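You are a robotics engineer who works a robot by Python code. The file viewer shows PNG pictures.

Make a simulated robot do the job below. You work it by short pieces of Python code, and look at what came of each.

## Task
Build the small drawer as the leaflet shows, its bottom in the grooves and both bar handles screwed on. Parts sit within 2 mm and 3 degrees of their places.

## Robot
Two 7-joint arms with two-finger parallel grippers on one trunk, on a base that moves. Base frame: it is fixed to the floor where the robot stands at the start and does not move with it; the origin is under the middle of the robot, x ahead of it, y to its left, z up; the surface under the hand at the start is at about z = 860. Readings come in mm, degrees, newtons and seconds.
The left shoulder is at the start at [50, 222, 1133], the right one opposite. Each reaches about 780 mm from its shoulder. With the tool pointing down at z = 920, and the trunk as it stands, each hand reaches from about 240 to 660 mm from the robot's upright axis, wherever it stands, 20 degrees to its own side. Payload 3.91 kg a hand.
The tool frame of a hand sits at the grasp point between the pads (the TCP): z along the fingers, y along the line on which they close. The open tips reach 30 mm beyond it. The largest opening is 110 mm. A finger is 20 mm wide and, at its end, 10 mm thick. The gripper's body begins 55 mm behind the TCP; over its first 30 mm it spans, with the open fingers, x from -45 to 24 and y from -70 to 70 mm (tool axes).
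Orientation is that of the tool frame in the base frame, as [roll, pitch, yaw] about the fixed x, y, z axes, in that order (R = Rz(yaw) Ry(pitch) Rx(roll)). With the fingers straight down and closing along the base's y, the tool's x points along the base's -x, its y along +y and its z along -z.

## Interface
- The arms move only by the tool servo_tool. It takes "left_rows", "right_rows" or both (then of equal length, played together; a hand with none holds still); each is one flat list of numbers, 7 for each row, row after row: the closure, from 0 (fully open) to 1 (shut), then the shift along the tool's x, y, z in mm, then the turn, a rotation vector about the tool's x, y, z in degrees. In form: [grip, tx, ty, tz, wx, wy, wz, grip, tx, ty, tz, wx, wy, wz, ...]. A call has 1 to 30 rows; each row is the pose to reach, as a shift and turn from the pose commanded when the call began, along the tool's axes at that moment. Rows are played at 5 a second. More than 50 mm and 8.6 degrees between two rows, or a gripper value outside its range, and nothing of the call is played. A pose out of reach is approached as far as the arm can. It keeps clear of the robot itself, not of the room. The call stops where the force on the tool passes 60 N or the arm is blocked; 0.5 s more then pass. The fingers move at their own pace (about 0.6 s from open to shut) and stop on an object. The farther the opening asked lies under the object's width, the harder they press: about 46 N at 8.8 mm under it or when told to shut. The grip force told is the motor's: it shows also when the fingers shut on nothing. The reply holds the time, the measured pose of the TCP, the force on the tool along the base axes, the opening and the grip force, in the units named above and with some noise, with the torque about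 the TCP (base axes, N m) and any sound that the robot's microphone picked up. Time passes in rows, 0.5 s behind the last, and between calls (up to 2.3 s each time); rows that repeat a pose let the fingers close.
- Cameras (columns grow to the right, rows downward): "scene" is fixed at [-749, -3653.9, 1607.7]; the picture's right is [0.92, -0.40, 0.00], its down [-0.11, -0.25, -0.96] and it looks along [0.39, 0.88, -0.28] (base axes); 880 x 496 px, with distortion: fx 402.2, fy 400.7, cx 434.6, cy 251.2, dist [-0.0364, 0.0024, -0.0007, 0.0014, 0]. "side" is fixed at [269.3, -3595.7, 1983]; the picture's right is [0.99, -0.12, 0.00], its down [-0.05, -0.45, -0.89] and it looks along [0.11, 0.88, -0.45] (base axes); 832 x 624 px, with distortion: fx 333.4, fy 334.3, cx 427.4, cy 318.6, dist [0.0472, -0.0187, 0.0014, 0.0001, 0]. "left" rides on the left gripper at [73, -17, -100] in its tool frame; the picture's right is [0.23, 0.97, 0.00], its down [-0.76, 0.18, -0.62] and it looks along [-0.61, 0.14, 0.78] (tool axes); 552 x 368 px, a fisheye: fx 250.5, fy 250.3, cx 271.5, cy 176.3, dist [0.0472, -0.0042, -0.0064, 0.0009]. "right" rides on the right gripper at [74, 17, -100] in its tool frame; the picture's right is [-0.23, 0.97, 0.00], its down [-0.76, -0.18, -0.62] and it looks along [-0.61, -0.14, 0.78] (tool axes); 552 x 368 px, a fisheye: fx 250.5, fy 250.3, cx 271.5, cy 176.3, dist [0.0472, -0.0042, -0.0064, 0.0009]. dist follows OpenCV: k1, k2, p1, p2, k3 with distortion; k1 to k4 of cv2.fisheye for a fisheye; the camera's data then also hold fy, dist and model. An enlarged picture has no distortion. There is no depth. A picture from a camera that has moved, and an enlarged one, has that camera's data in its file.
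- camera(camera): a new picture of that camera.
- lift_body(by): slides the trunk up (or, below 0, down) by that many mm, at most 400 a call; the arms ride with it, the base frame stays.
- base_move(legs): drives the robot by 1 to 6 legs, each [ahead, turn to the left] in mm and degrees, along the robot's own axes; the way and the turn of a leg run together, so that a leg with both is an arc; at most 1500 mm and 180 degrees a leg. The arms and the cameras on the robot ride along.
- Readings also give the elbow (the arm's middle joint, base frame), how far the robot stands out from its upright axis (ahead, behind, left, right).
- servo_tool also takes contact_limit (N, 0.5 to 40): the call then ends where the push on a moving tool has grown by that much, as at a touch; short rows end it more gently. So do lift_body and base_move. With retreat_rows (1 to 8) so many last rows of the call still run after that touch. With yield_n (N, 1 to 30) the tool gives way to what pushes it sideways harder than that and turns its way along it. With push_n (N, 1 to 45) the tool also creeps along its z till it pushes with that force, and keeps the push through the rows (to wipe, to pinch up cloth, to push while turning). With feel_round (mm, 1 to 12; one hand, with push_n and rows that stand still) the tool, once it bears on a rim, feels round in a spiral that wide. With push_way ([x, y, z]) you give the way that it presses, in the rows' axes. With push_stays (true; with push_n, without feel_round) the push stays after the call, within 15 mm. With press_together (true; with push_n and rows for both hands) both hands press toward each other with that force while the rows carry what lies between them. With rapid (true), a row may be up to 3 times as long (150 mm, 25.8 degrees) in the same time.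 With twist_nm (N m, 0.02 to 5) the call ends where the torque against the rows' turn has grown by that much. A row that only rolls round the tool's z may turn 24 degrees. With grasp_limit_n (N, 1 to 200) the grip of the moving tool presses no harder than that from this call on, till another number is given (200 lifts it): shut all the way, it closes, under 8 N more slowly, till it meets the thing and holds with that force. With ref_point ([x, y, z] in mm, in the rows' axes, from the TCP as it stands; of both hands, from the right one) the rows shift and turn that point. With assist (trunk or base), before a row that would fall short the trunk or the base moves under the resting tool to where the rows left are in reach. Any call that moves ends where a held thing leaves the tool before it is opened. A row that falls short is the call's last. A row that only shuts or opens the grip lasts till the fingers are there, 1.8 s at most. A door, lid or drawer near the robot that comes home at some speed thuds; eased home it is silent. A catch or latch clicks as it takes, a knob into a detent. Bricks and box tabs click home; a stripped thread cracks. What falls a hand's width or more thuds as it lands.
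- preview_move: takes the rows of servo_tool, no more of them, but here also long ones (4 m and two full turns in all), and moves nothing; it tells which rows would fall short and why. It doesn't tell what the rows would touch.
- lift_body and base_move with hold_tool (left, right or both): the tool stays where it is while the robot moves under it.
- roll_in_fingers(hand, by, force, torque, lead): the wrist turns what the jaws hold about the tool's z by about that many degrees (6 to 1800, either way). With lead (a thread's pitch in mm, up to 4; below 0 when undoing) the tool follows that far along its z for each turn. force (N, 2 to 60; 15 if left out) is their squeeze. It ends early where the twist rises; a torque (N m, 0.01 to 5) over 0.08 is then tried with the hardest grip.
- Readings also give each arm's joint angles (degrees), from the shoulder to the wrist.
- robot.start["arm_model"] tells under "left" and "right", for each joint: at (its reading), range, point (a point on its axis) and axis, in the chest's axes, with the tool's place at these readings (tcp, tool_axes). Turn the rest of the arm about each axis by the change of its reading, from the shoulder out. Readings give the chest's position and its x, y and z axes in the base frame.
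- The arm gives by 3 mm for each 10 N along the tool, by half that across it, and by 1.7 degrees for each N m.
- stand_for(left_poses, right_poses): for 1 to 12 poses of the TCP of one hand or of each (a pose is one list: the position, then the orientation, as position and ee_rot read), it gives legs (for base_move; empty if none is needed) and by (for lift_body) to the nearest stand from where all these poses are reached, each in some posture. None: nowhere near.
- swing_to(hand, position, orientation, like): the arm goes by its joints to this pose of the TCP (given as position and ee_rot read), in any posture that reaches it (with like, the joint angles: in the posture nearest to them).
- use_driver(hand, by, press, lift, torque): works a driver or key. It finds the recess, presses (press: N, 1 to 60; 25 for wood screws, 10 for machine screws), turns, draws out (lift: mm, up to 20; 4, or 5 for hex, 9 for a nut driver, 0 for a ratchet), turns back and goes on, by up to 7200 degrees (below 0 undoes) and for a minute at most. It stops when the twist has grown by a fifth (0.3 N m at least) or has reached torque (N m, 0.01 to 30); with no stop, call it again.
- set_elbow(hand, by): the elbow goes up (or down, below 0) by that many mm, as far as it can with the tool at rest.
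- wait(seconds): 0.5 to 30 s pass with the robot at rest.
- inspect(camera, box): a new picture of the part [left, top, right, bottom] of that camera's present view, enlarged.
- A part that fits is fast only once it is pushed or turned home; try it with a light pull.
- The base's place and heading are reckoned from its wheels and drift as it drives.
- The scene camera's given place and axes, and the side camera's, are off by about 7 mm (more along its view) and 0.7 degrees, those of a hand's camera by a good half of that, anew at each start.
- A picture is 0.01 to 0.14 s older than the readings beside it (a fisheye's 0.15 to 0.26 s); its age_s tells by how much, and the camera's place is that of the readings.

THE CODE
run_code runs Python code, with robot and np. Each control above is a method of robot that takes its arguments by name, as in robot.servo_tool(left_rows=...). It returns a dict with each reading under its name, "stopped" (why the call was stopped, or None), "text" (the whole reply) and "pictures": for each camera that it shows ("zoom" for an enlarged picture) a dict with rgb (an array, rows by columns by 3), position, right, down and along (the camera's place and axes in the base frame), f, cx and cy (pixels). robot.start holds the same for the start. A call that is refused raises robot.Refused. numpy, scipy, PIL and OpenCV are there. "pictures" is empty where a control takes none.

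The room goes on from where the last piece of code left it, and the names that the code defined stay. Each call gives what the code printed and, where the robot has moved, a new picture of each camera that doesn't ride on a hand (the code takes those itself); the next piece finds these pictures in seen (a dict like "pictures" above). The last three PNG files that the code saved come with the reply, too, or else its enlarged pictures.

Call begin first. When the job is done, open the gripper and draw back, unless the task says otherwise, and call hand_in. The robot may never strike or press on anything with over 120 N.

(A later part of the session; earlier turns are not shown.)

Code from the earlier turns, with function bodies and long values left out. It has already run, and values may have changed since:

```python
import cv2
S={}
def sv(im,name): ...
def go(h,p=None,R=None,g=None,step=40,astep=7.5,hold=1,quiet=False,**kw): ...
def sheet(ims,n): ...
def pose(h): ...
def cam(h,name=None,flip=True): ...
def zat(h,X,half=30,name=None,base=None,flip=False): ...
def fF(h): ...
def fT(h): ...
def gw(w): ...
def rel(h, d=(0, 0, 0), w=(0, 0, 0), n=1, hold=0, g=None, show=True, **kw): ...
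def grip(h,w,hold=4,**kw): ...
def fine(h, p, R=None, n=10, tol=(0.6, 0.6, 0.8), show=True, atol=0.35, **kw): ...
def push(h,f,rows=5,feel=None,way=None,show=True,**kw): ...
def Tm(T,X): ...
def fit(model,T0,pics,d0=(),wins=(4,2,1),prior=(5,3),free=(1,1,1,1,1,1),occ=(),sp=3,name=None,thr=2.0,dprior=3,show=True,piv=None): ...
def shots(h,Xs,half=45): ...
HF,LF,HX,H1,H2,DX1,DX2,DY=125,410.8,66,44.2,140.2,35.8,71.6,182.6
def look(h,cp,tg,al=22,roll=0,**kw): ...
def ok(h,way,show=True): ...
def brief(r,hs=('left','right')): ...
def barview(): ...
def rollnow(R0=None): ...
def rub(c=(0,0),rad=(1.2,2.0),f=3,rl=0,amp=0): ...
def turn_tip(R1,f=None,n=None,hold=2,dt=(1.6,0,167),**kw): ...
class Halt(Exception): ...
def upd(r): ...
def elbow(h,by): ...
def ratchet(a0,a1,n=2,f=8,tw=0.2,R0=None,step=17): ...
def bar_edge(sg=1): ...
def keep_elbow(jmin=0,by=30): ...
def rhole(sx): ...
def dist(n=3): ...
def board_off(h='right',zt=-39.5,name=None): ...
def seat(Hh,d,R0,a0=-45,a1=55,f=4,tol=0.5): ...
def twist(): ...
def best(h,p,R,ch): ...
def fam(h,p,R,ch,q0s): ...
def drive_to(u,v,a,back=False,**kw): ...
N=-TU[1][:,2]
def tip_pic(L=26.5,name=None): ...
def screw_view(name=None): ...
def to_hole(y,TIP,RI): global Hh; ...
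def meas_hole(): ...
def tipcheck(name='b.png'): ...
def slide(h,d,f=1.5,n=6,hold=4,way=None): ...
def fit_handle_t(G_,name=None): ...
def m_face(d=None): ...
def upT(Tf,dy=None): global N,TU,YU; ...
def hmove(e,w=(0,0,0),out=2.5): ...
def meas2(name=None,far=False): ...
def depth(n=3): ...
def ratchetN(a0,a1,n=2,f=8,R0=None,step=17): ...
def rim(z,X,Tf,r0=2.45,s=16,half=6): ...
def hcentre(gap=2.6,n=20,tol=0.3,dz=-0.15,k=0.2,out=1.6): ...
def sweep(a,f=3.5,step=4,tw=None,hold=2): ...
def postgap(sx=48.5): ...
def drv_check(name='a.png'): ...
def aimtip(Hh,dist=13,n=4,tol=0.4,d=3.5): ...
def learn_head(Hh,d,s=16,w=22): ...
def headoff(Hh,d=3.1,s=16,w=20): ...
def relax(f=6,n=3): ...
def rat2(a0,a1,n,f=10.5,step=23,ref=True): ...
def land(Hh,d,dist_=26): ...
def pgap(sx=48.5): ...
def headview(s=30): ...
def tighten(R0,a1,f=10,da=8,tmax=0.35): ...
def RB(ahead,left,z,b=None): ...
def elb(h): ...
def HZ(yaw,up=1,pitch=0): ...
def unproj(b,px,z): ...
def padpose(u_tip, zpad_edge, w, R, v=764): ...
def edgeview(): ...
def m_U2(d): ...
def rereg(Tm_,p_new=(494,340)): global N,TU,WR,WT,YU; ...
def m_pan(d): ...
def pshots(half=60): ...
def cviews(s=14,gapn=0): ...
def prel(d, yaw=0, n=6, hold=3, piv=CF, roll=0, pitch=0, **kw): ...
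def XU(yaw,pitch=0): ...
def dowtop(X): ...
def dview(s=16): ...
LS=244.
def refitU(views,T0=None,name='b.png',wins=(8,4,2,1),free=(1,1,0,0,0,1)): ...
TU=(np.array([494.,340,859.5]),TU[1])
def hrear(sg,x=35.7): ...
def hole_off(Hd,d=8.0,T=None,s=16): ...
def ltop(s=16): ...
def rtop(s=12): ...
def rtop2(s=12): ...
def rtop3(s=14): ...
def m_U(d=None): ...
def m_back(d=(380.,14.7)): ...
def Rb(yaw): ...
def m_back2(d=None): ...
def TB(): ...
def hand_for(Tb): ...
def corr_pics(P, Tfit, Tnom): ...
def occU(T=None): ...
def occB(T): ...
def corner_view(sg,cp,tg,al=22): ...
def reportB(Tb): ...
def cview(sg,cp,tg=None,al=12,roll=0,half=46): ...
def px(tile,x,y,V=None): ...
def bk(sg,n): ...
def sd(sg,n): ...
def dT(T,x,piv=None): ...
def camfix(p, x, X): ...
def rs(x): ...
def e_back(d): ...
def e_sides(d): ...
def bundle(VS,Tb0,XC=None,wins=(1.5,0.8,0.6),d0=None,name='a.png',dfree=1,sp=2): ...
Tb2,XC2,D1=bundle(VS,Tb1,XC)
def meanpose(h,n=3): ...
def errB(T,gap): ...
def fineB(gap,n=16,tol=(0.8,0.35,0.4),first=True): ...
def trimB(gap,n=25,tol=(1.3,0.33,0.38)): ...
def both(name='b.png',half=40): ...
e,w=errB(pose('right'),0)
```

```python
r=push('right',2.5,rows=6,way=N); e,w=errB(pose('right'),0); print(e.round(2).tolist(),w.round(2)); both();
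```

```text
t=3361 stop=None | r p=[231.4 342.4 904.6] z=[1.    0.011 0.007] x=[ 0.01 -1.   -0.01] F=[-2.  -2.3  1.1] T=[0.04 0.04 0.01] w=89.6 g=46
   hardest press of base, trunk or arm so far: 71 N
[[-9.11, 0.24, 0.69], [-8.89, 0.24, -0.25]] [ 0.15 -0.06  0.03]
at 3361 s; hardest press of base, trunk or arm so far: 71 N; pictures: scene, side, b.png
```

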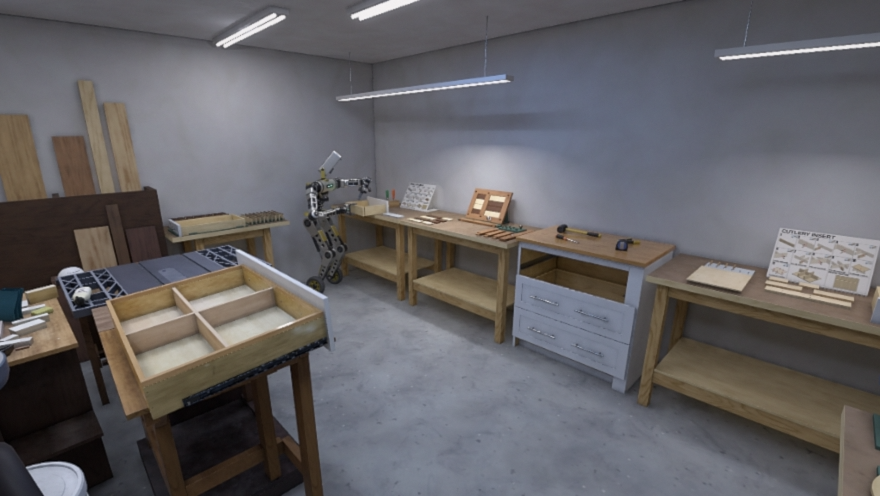

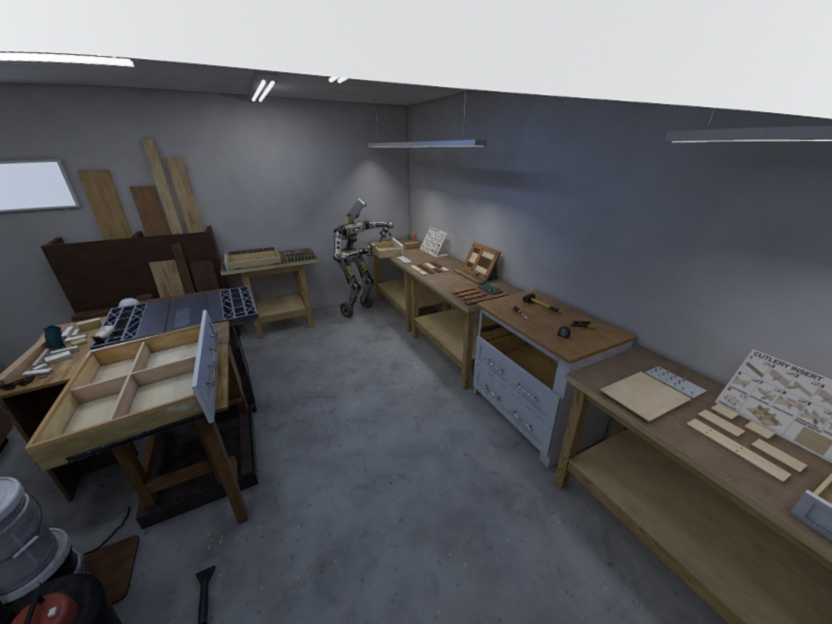

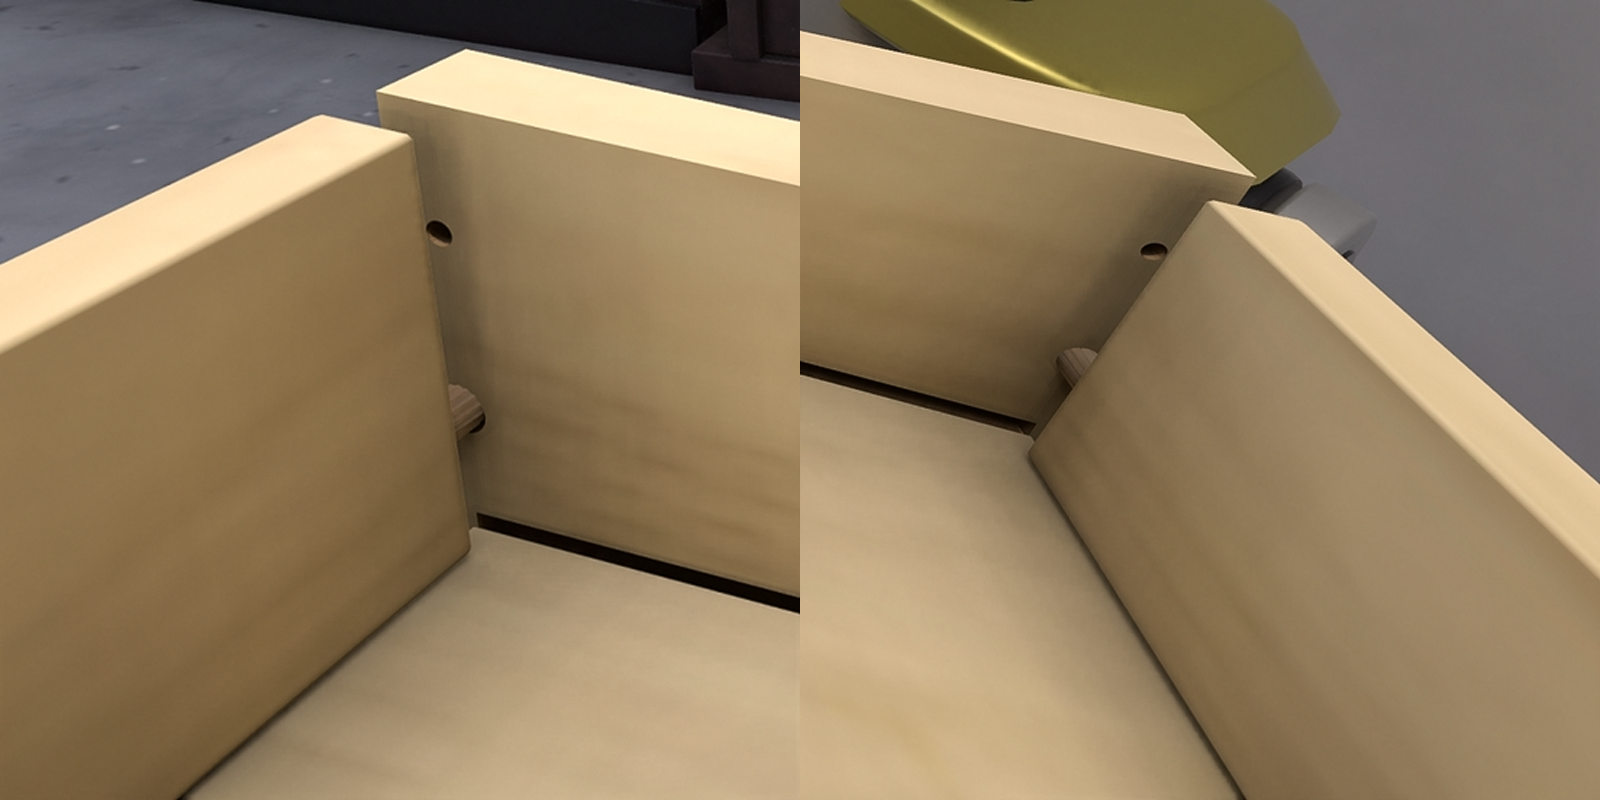

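```python
VS2=[]
VS2.append(cview(-1,(340,330,1045)))
VS2.append(cview(-1,(300,170,1130)))
VS2.append(cview(1,(360,360,1045)))
VS2.append(cview(1,(350,520,1130)))
Tb3,XC3,D3=bundle(VS2,TB(),XC2[[1,0,3,4]],wins=(2.5,1.2,0.6),d0=D1,dfree=0); reportB(Tb3); print(fF('right'),fT('right'))
look('left',(300,300,1020),(245,157,900),al=10)
z=zat('left',hrear(-1)+[-5,0,0],18); sv(np.ascontiguousarray(z['rgb'][::-1,::-1]),'b.png')
```

```text
bundle n=2380 med=0.03 in0.3=96% dims [ 10.    16.35 189.99  35.85   3.83   0.32   5.59  16.09]
1 hole - rear end [-7.92  0.1   0.59] pilot [-7.92  0.1   0.59]
-1 hole - rear end [-7.87  0.1   0.64] pilot [-7.87  0.1   0.64]
rot [-0.01  0.    0.01]
[-0.52 -3.88  1.6 ] [-0.02  0.09  0.04]
at 3374 s; hardest press of base, trunk or arm so far: 71 N; pictures: scene, side, a.png, b.png
```

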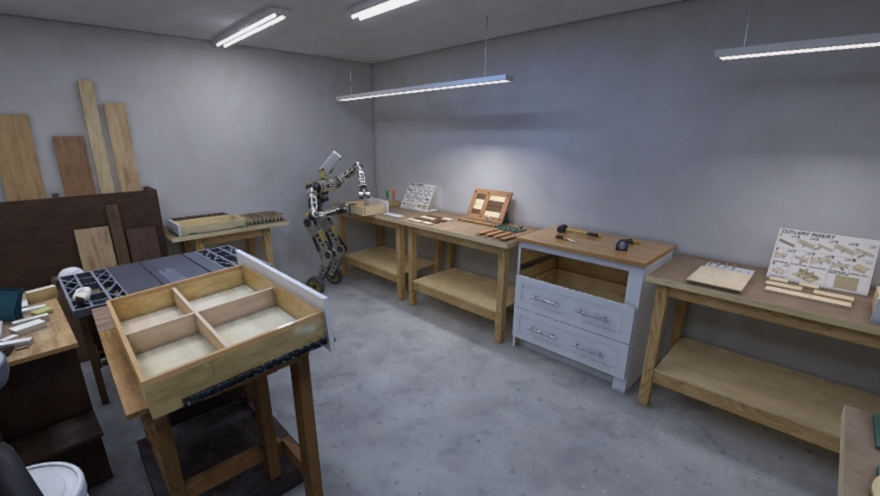

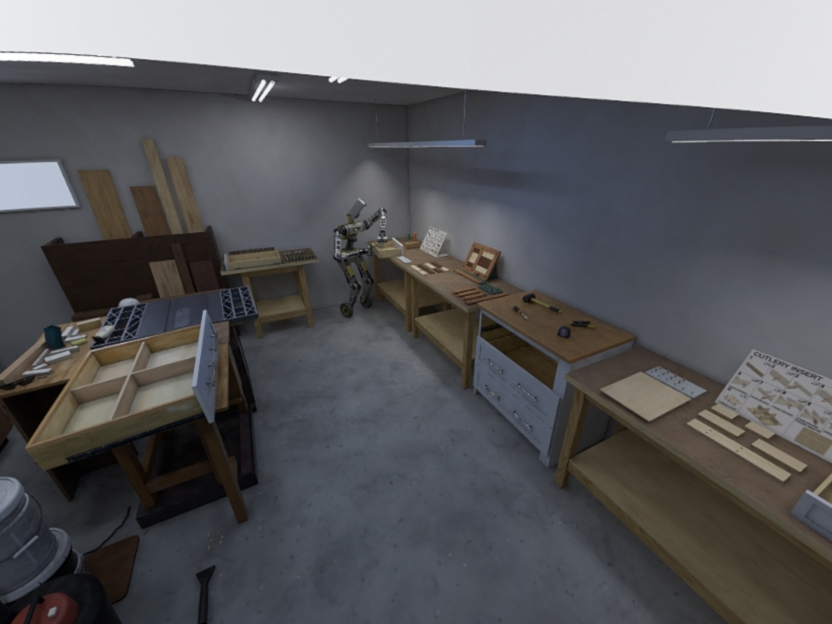

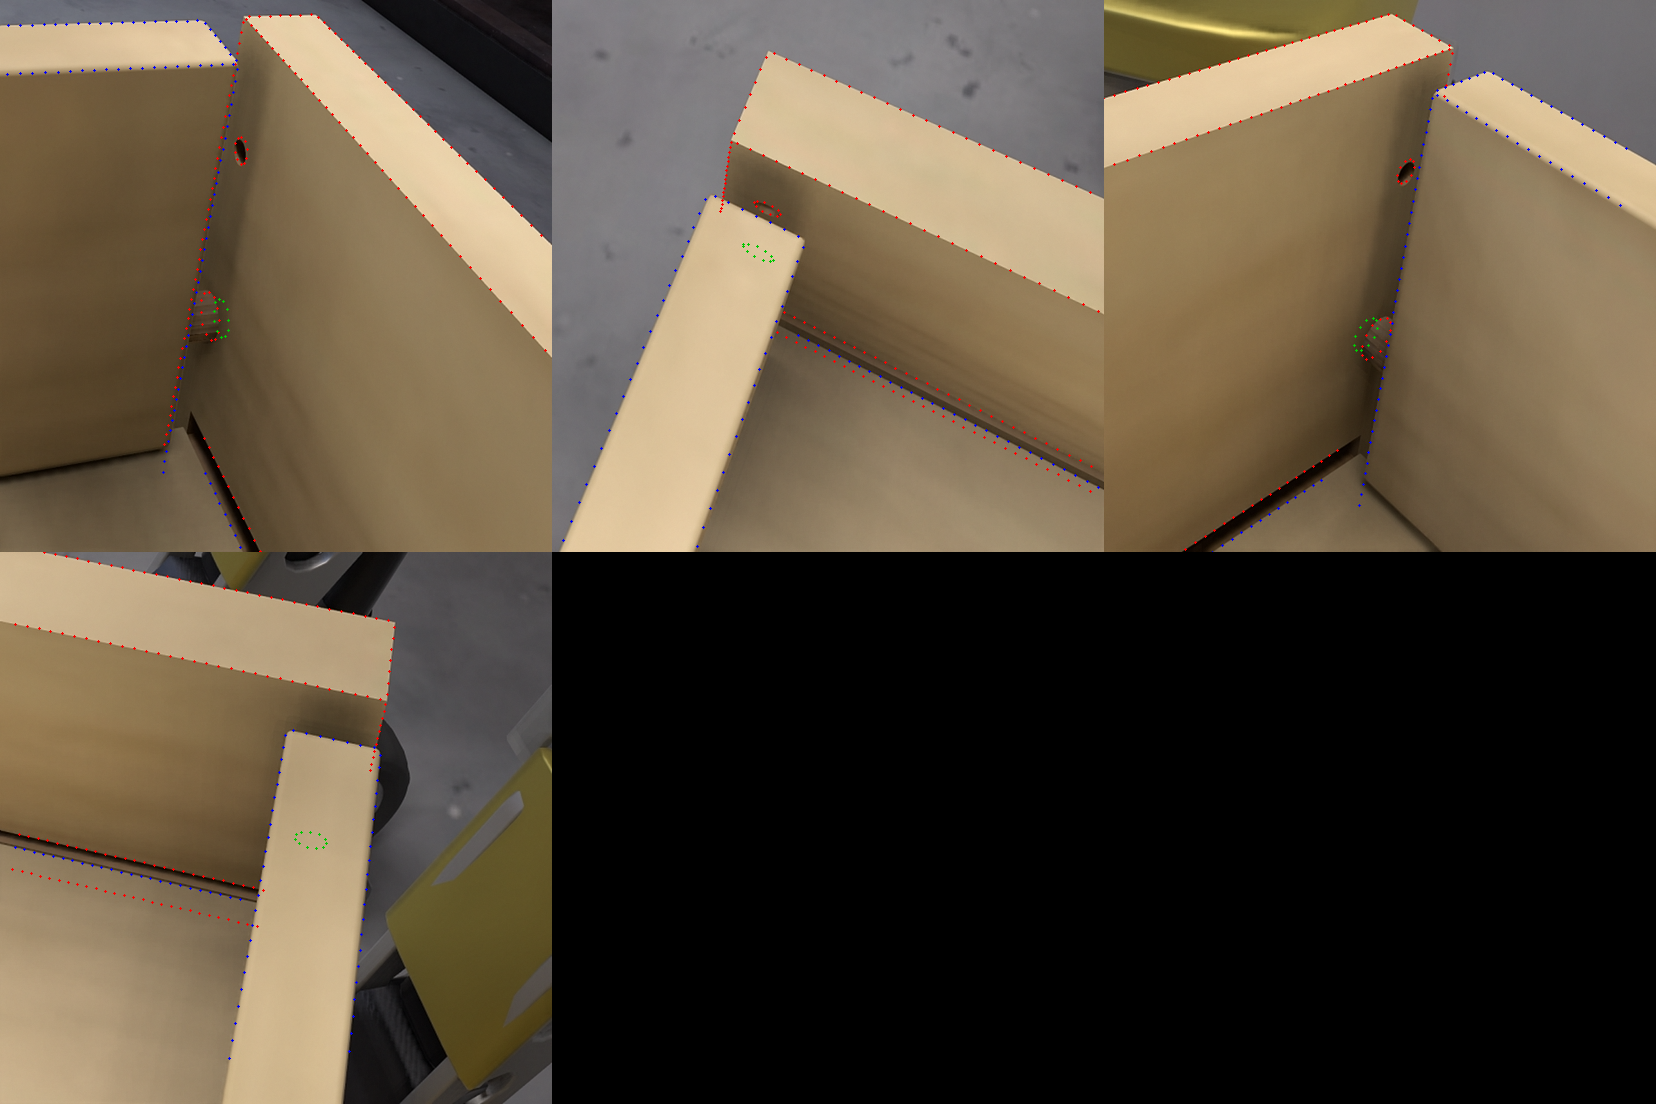

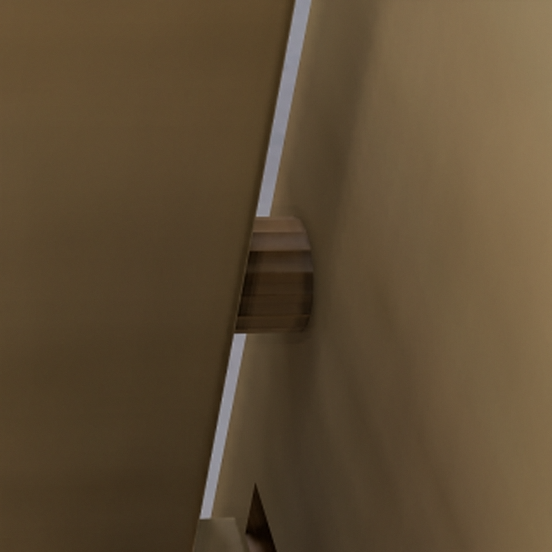

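```python
for R in(XU(90,90),XU(-90,90)):
    print(ok('left',[((380,300,1070),XU(20,95)),((480,340,1080),R),((503,340,1040),R),((503,340,935),R)]))
print(S['left_joint angles'],pose('left'))
```

```text
every row is in reach
True
every row is in reach
True
[130.2, 14.0, -144.2, 103.4, -44.1, 6.8, 173.6] (array([271.37, 180.23, 991.3 ]), array([[ 0.27,  0.93, -0.24],
       [ 0.69, -0.36, -0.63],
       [-0.67,  0.  , -0.74]]))
at 3374 s; hardest press of base, trunk or arm so far: 71 N; pictures: scene, side
```

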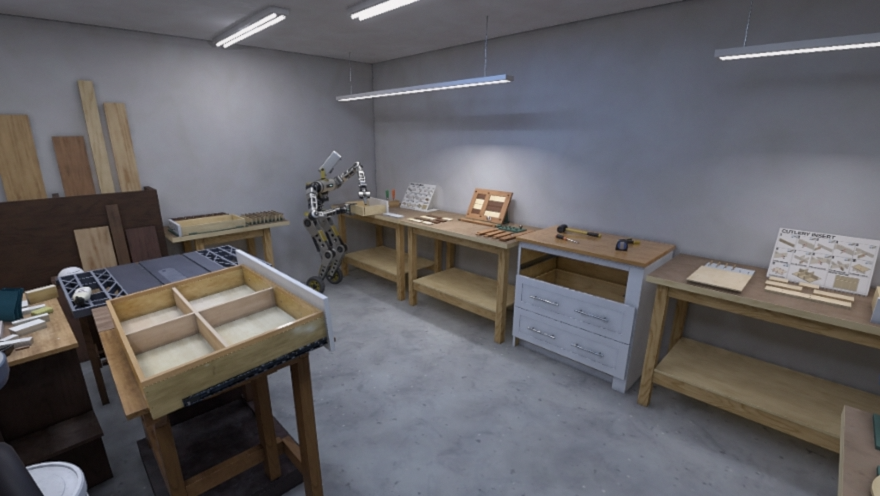

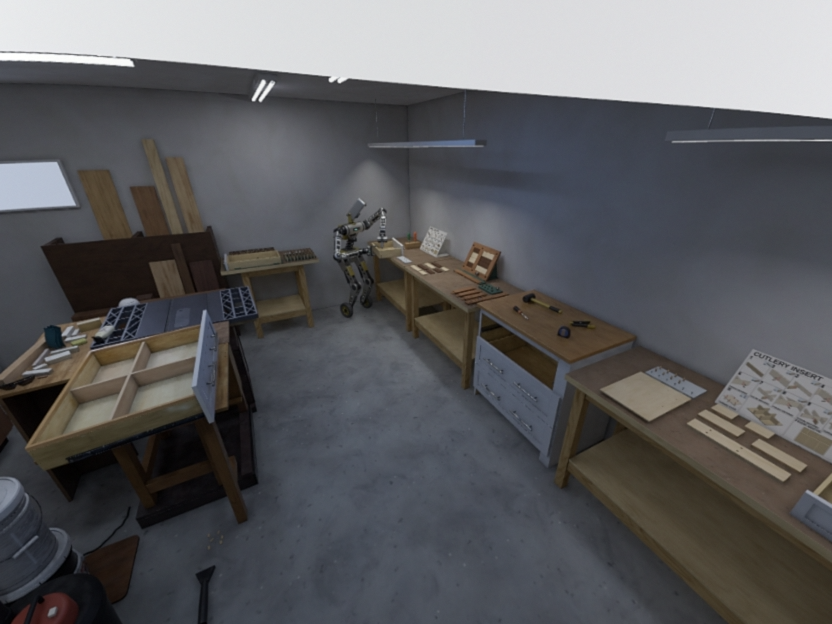

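```python
go('left',(330,260,1060),XU(60,105),step=35)
go('left',(490,340,1070),XU(90,90),step=35,g=gw(40))
go('left',(503,340,1040),XU(90,90),hold=3)
print(S['left_joint angles'],elb('left'))
p=cam('left','a.png')
P_=shots('left',[Tm(TU,x) for x in [(HF,-40,-9),(HF,-150,-9),(HF,60,-9)]],70)
Tn=fit(m_U,TU,P_,free=(1,1,0,0,0,1),wins=(4,2,1),name='b.png')
```

```text
t=3375 stop=None | l p=[ 331.4  260.6 1063.1] z=[-0.135 -0.225 -0.965] x=[ 0.48  0.84 -0.26] F=[ 0.1 -0.8  0.2] T=[ 0.02 -0.01  0.05] w=0.0 g=35
   hardest press of base, trunk or arm so far: 71 N
t=3377 stop=None | l p=[ 490.2  337.7 1069.2] z=[ 0.003  0.003 -1.   ] x=[0. 1. 0.] F=[ 0.4 -0.1 -0.1] T=[ 0.04 -0.01 -0.02] w=39.8 g=0
   hardest press of base, trunk or arm so far: 71 N
t=3378 stop=None | l p=[ 502.5  339.9 1037.7] z=[-0.002  0.    -1.   ] x=[0. 1. 0.] F=[ 0.  -1.3 -0.1] T=[0.   0.01 0.01] w=39.8 g=0
   hardest press of base, trunk or arm so far: 71 N
[132.7, 38.5, -140.8, 84.2, -54.7, 75.6, 172.4] [ 451.  615. 1288.]
fit n=181 med=0.07 in0.4=79% dx [-1.16 90.63 -0.  ] dw [-0.    0.   -0.05] dims []
at 3378 s; hardest press of base, trunk or arm so far: 71 N; pictures: scene, side, a.png, b.png
```

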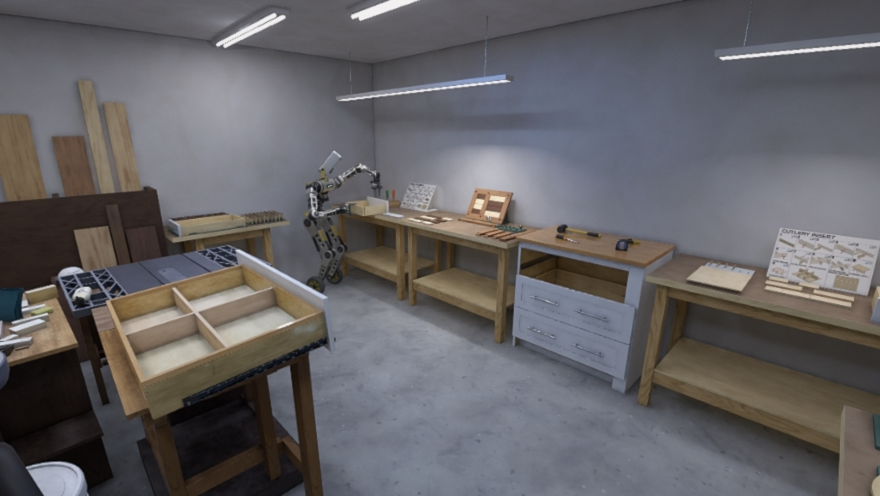

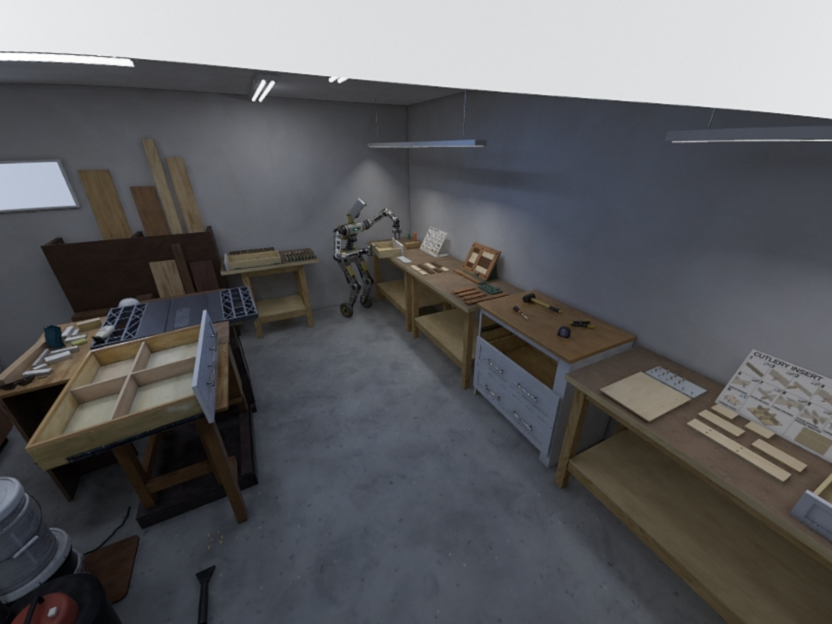

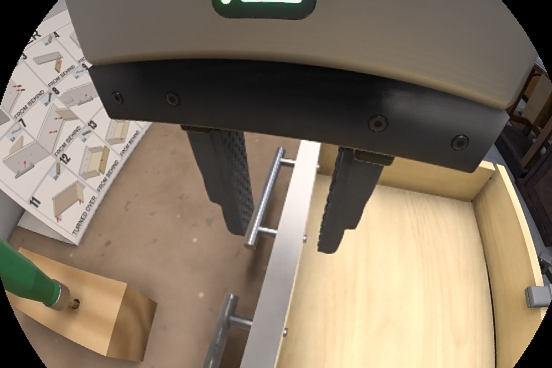

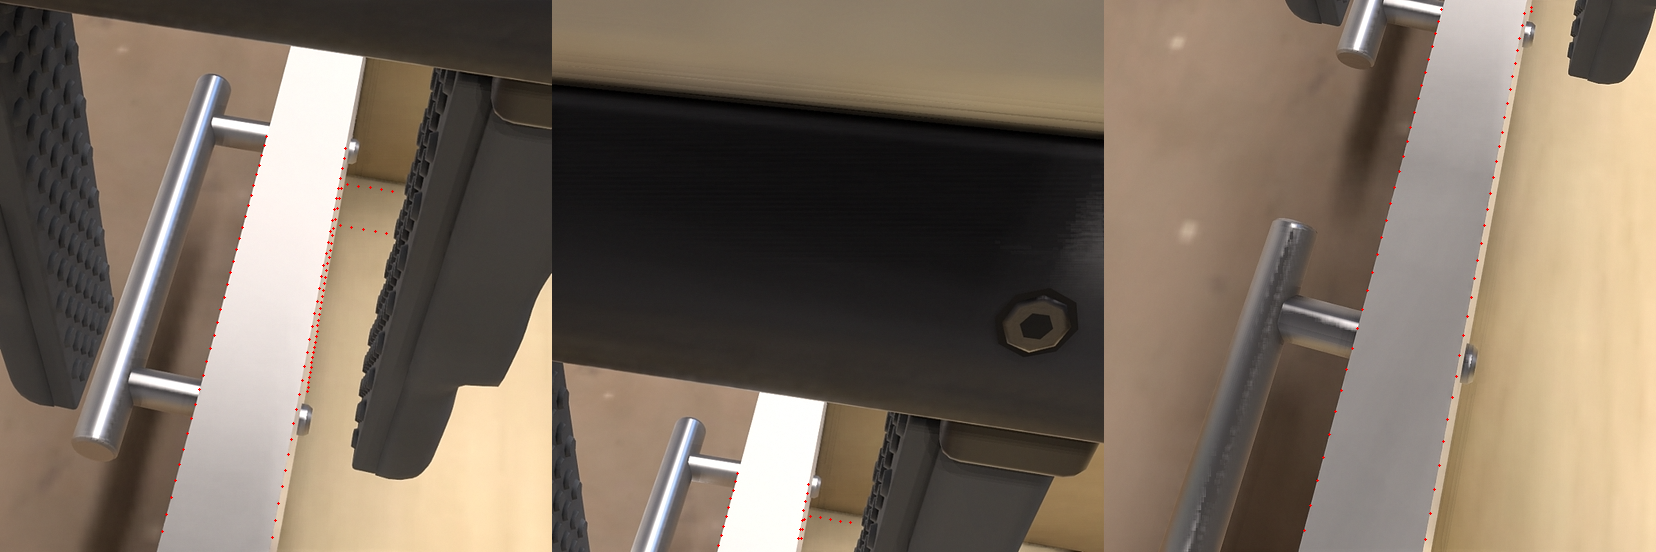

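```python
fine('left',(502,340,1020),XU(90,90),tol=(0.5,1.5,2))
r=go('left',(502,340,936),XU(90,90),step=20,contact_limit=5,hold=2)
if not r['stopped']:
    fine('left',(502,340,936),XU(90,90),tol=(0.6,1.5,1.5))
    grip('left',21); r=rel('left',g=1,hold=5,grasp_limit_n=200); brief(r)
cam('left','a.png');
```

```text
tries 2 t=3380 stop=None | l p=[ 502.3  341.5 1020.3] z=[-0.  0. -1.] x=[0. 1. 0.] F=[ 0.3 -0.7  0. ] T=[-0.05 -0.02  0.  ] w=39.8 g=0
   hardest press of base, trunk or arm so far: 71 N
t=3383 stop=None | l p=[504.8 339.5 944.6] z=[-0.009  0.005 -1.   ] x=[0.01 1.   0.01] F=[-0.2 -0.4 -0.5] T=[ 0.01  0.01 -0.02] w=39.8 g=0
   left hand out of reach, approached as far as the arm can: row 5 (row 5: joint 3, 7 at its end (1 is at the shoulder); short by 9.0 mm and 1.0 degrees) / hardest press of base, trunk or arm so far: 71 N
tries 0 t=3384 stop=None | l p=[505.  340.5 941.1] z=[-0.009  0.005 -1.   ] x=[0.01 1.   0.01] F=[ 0.2 -0.   0.5] T=[ 0.    0.01 -0.01] w=39.8 g=0
   left hand out of reach, approached as far as the arm can: row 1 (row 1: joint 3, 7 at its end (1 is at the shoulder); short by 6.0 mm and 1.0 degrees) / hardest press of base, trunk or arm so far: 71 N
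t=3385 stop=None | l p=[504.  338.9 940.1] z=[-0.005 -0.002 -1.   ] x=[ 0.01  1.   -0.  ] F=[-3.8 -1.1  0.2] T=[-0.01 -0.19  0.06] w=21.5 g=1
   hardest press of base, trunk or arm so far: 71 N
t=3387 stop=None | l p=[504.2 338.6 940.1] z=[ 0. -0. -1.] x=[0. 1. 0.] F=[-3.2 -0.3 -1. ] T=[-0.1  -0.28  0.11] w=18.3 g=46
   hardest press of base, trunk or arm so far: 71 N
t=3387 stop=None | l p=[504.2 338.6 940.1] z=[ 0. -0. -1.] x=[0. 1. 0.] F=[-3.2 -0.3 -1. ] T=[-0.1  -0.28  0.11] w=18.3 g=46 | r p=[232.9 343.5 903.8] z=[1.    0.013 0.009] x=[ 0.01 -1.   -0.01] F=[ 0.4 -0.1  0.4] T=[ 0.04  0.01 -0.02] w=89.6 g=46
   hardest press of base, trunk or arm so far: 71 N
at 3387 s; hardest press of base, trunk or arm so far: 71 N; pictures: scene, side, a.png
```

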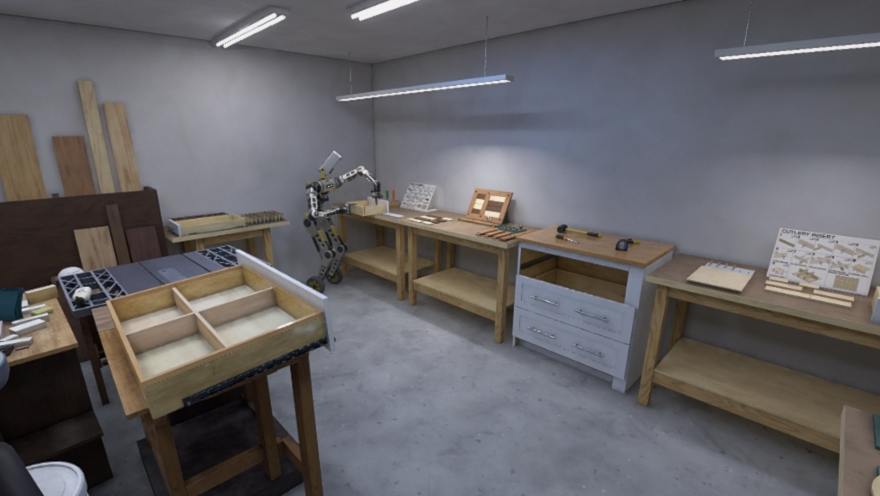

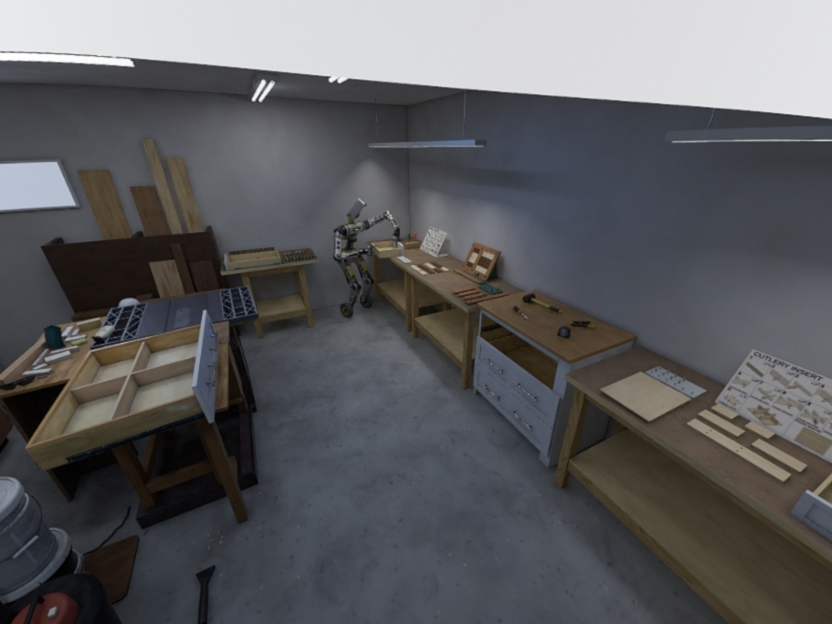

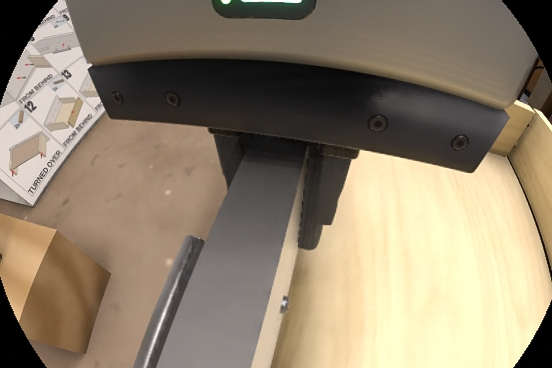

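```python
def gapnow(): 
    return (pose('left')[0][0]-pose('right')[0][0])
def cz(sg=-1):
    du=pose('left')[0][0]-502
    return np.ascontiguousarray(zat('left',Tm(TU,(60,sg*DY,LS))+[du,0,0],35)['rgb'][::-1,::-1])
ims=[cz()]; print(gapnow())
for f in(8,16):
    r=push('right',f,rows=10,way=N,show=False); brief(r); print(f,gapnow()); ims.append(cz())
sv(sheet(ims,3),'b.png')
```

```text
271.3447870570824
t=3389 stop=None | l p=[506.5 339.  941.7] z=[ 0. -0. -1.] x=[0. 1. 0.] F=[ 2.5 -1.8 -0.5] T=[ 0.03 -0.13  0.23] w=18.3 g=46 | r p=[239.  341.8 904.5] z=[1.    0.008 0.005] x=[ 0.01 -1.   -0.  ] F=[-5.7  1.3 -0.2] T=[ 0.01  0.13 -0.14] w=89.6 g=46
   hardest press of base, trunk or arm so far: 71 N
8 267.487573897095
t=3391 stop=None | l p=[507.6 338.9 940.6] z=[ 0.  0. -1.] x=[-0.  1. -0.] F=[ 8.1 -2.4 -0.4] T=[-0.01 -0.03  0.24] w=18.3 g=46 | r p=[241.8 342.4 904.7] z=[1.    0.011 0.002] x=[ 0.01 -1.   -0.01] F=[-15.3   1.3   1.9] T=[-0.01  0.23 -0.08] w=89.6 g=46
   hardest press of base, trunk or arm so far: 71 N
16 265.7350132432224
at 3391 s; hardest press of base, trunk or arm so far: 71 N; pictures: scene, side, b.png
```

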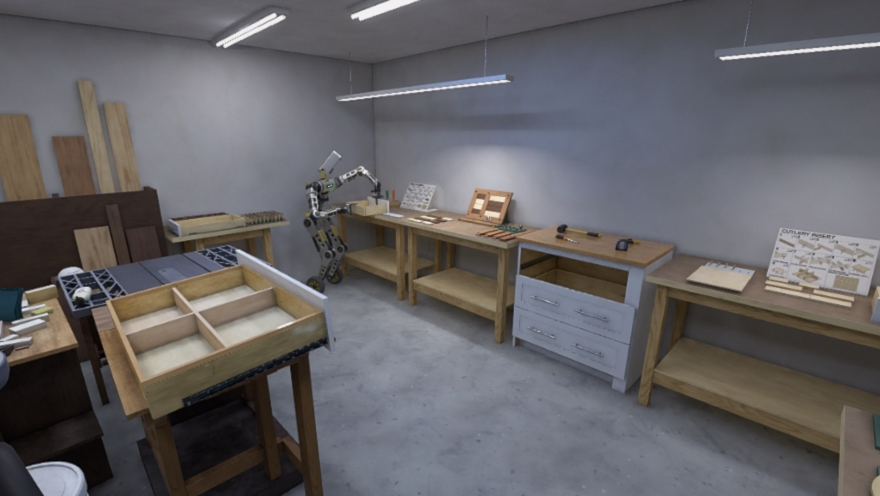

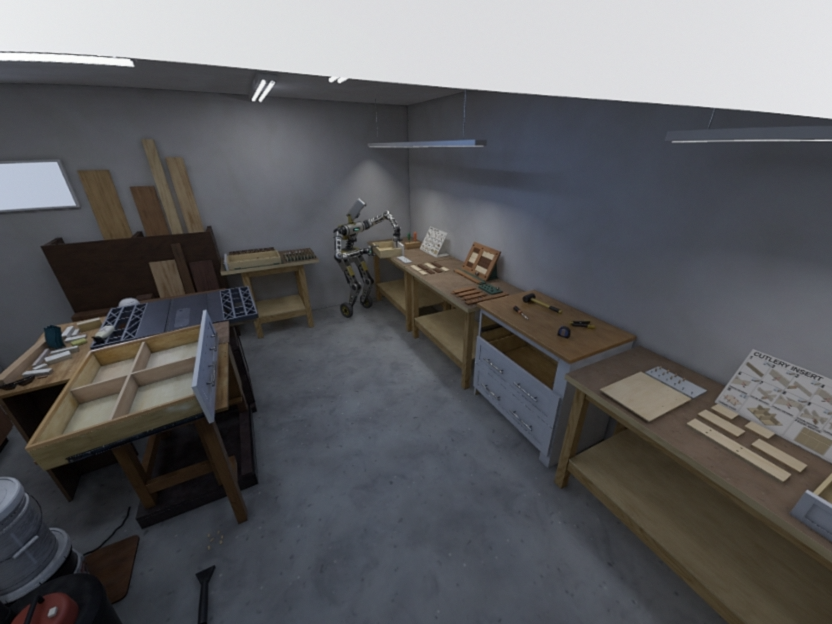

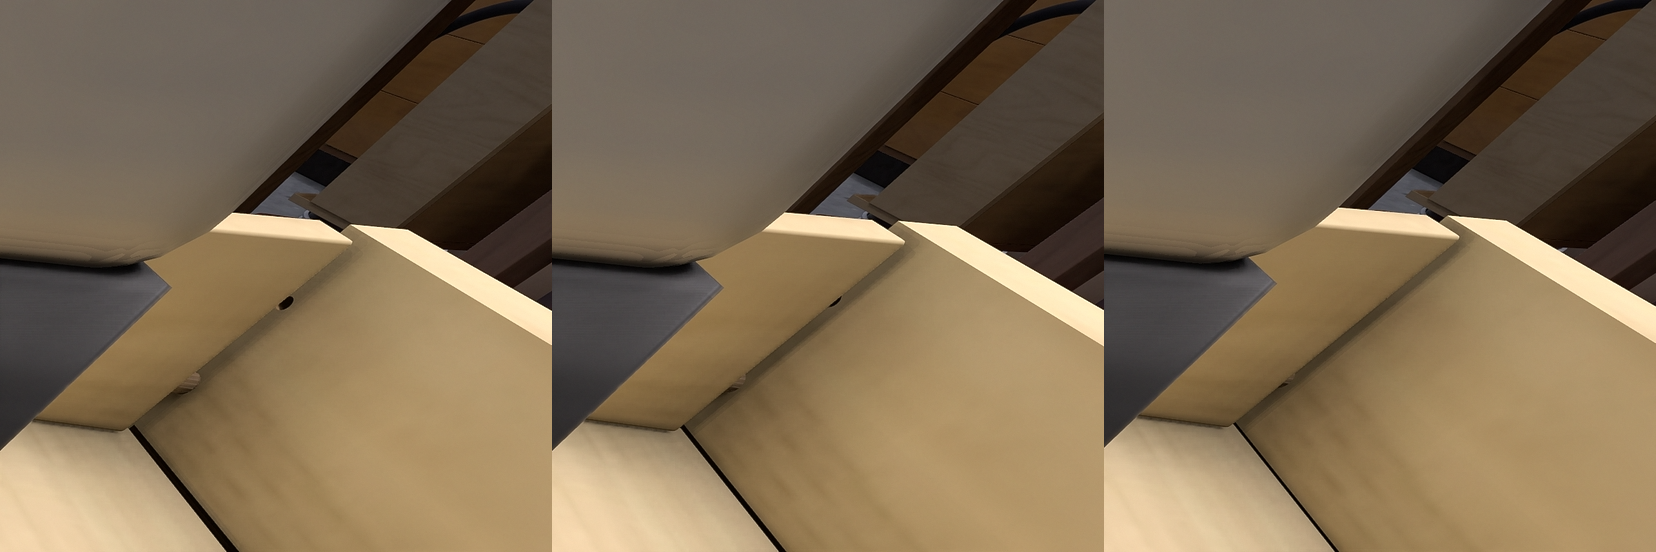

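```python
ims=[]
for f in(24,32):
    r=push('right',f,rows=10,way=N,show=False); brief(r); print(f,gapnow()); ims.append(cz())
sv(sheet(ims,2),'b.png')
```

```text
t=3394 stop=None | l p=[510.6 339.4 941.9] z=[ 0.  0. -1.] x=[-0.  1. -0.] F=[15.1 -1.1  0.6] T=[0.03 0.1  0.2 ] w=18.3 g=46 | r p=[246.3 343.4 904.6] z=[1.    0.013 0.002] x=[ 0.01 -1.   -0.01] F=[-24.1   0.4   1.7] T=[-0.05  0.24 -0.01] w=89.6 g=45
   hardest press of base, trunk or arm so far: 71 N
24 264.39451350522387
t=3396 stop=None | l p=[514.4 341.2 941.7] z=[-0. -0. -1.] x=[-0.01  1.    0.  ] F=[22.8 -1.1  0.3] T=[0.02 0.19 0.21] w=18.3 g=46 | r p=[252.3 343.6 904.8] z=[1.    0.015 0.002] x=[ 0.01 -1.   -0.01] F=[-31.1   0.7   3. ] T=[-0.07  0.17 -0.01] w=89.6 g=45
   hardest press of base, trunk or arm so far: 71 N
32 262.06036362028215
at 3396 s; hardest press of base, trunk or arm so far: 71 N; pictures: scene, side, b.png
```

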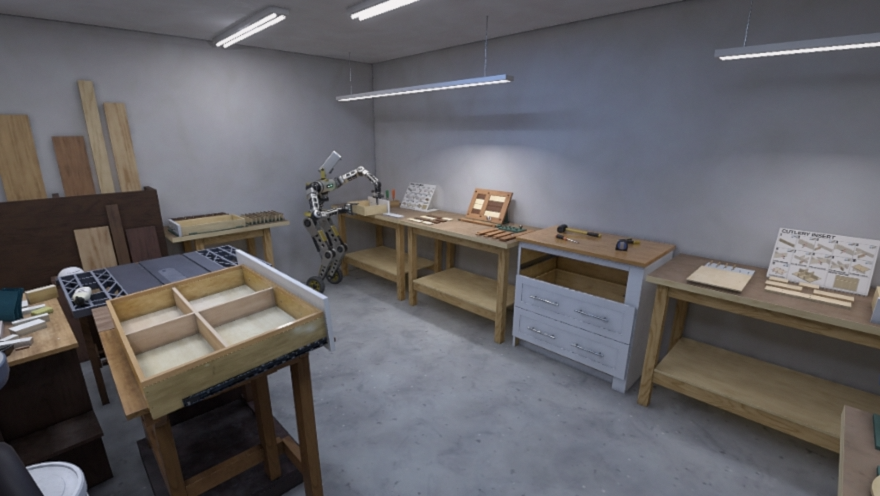

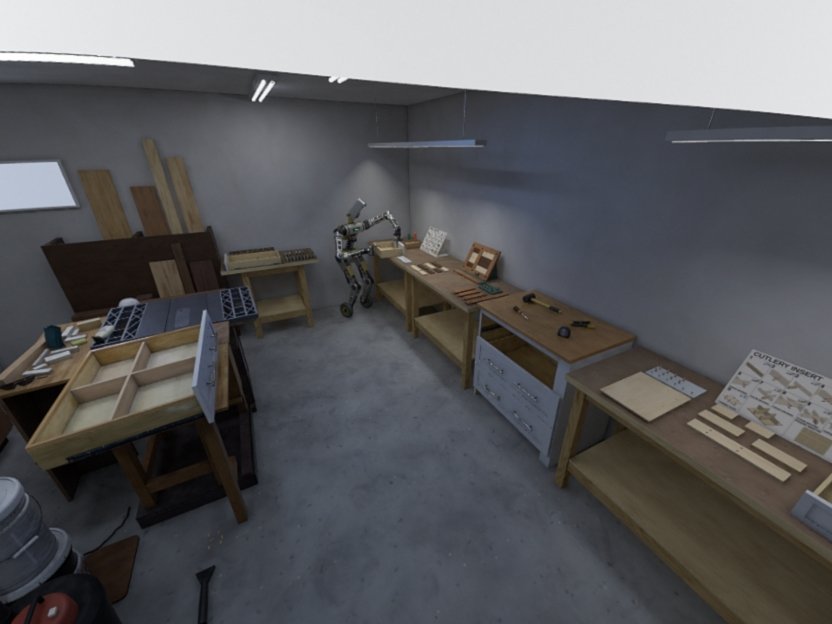

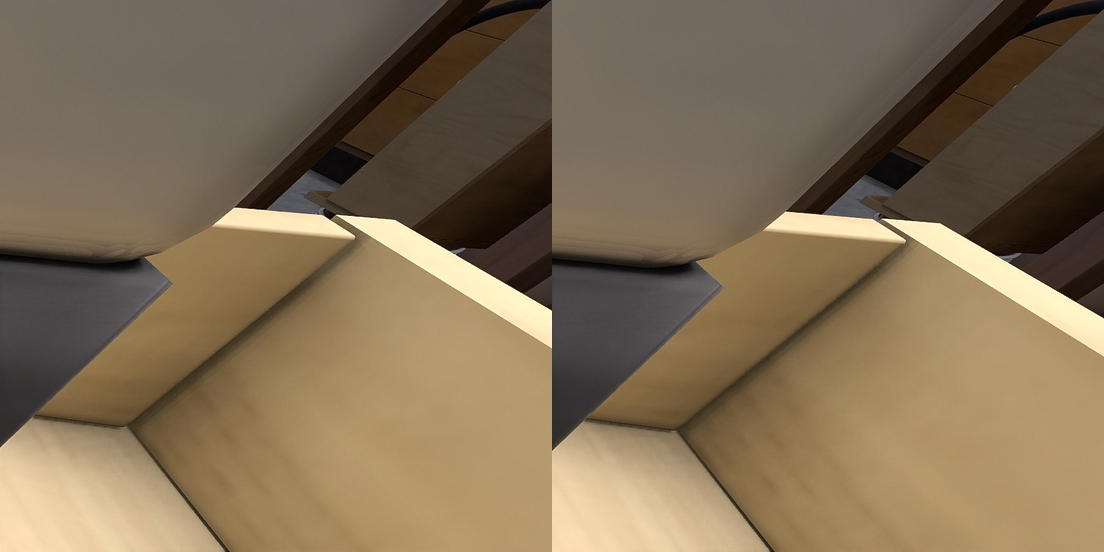

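```python
ims=[]; g0=gapnow()
for f in(39,45):
    r=push('right',f,rows=7,way=N,show=False); brief(r); print(f,gapnow()); ims.append(cz())
    if g0-gapnow()>6: break
sv(sheet(ims,2),'b.png')
```

```text
t=3398 stop=None | l p=[515.  340.5 940.3] z=[ 0.002  0.    -1.   ] x=[-0.01  1.   -0.  ] F=[25.7 -1.7 -0.4] T=[0.12 0.27 0.19] w=18.3 g=46 | r p=[259.4 342.6 905.3] z=[1.    0.011 0.002] x=[ 0.01 -1.   -0.  ] F=[-33.6   2.1   1.8] T=[-0.12  0.19 -0.02] w=89.6 g=46
   hardest press of base, trunk or arm so far: 71 N
39 255.59256935474627
at 3398 s; hardest press of base, trunk or arm so far: 71 N; pictures: scene, side, b.png
```

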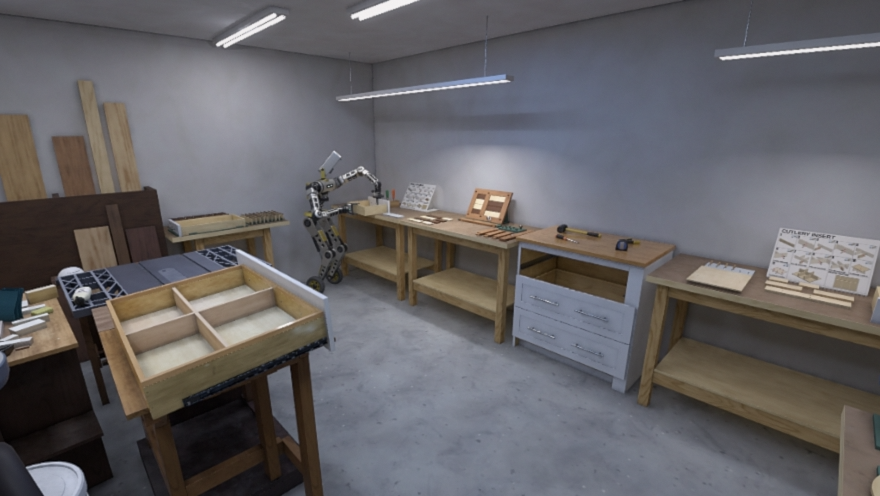

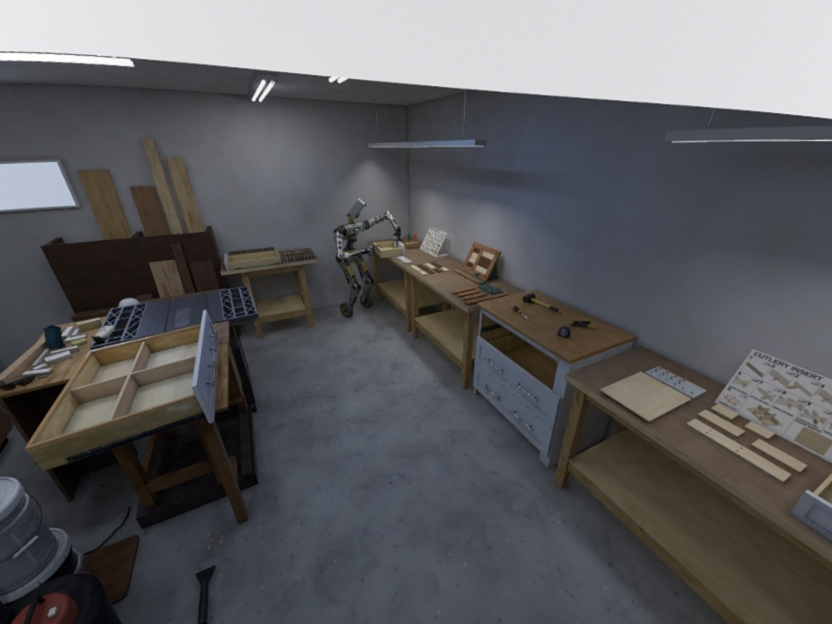

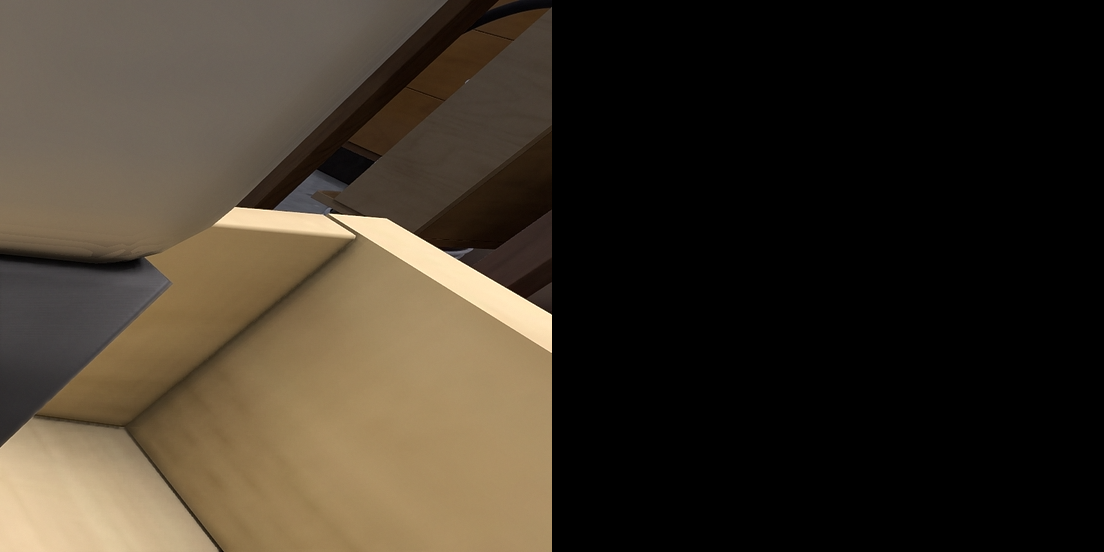

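```python
r=push('right',12,rows=8,way=N,show=False); r=push('right',1,rows=10,way=N,show=False); brief(r)
r=rel('right',g=0,hold=4); brief(r)
p,R=pose('right')
r=go('right',p+[-62,0,0],R,step=15,contact_limit=6); brief(r)
cam('right','a.png');
```

```text
t=3402 stop=None | l p=[510.5 340.6 940.9] z=[-0. -0. -1.] x=[-0.  1.  0.] F=[ 9.2 -0.4 -0.4] T=[-0.02 -0.04  0.27] w=18.3 g=46 | r p=[253.6 343.2 904.4] z=[1.    0.011 0.002] x=[ 0.01 -1.   -0.  ] F=[-0.5  1.9  2.3] T=[-0.13  0.14  0.  ] w=89.6 g=46
   hardest press of base, trunk or arm so far: 71 N
t=3404 stop=None | r p=[252.1 342.4 904.1] z=[1.    0.01  0.009] x=[ 0.01 -1.   -0.01] F=[-0.8  0.2  0. ] T=[-0.01 -0.02  0.  ] w=109.4 g=0
   hardest press of base, trunk or arm so far: 71 N
t=3404 stop=None | l p=[507.6 339.1 941.3] z=[ 0. -0. -1.] x=[0. 1. 0.] F=[ 5.6 -0.2  0.5] T=[-0.02 -0.1   0.22] w=18.3 g=46 | r p=[252.1 342.4 904.1] z=[1.    0.01  0.009] x=[ 0.01 -1.   -0.01] F=[-0.8  0.2  0. ] T=[-0.01 -0.02  0.  ] w=109.4 g=0
   hardest press of base, trunk or arm so far: 71 N
t=3406 stop=None | r p=[192.6 344.  904. ] z=[1.    0.01  0.009] x=[ 0.01 -1.   -0.01] F=[-0.8  0.3 -0.1] T=[-0.03  0.05  0.02] w=109.4 g=0
   hardest press of base, trunk or arm so far: 71 N
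t=3406 stop=None | l p=[507.6 339.1 941.3] z=[ 0. -0. -1.] x=[0. 1. 0.] F=[6.  0.5 0.1] T=[-0.02 -0.12  0.2 ] w=18.3 g=46 | r p=[192.6 344.  904. ] z=[1.    0.01  0.009] x=[ 0.01 -1.   -0.01] F=[-0.8  0.3 -0.1] T=[-0.03  0.05  0.02] w=109.4 g=0
   hardest press of base, trunk or arm so far: 71 N
at 3406 s; hardest press of base, trunk or arm so far: 71 N; pictures: scene, side, a.png
```

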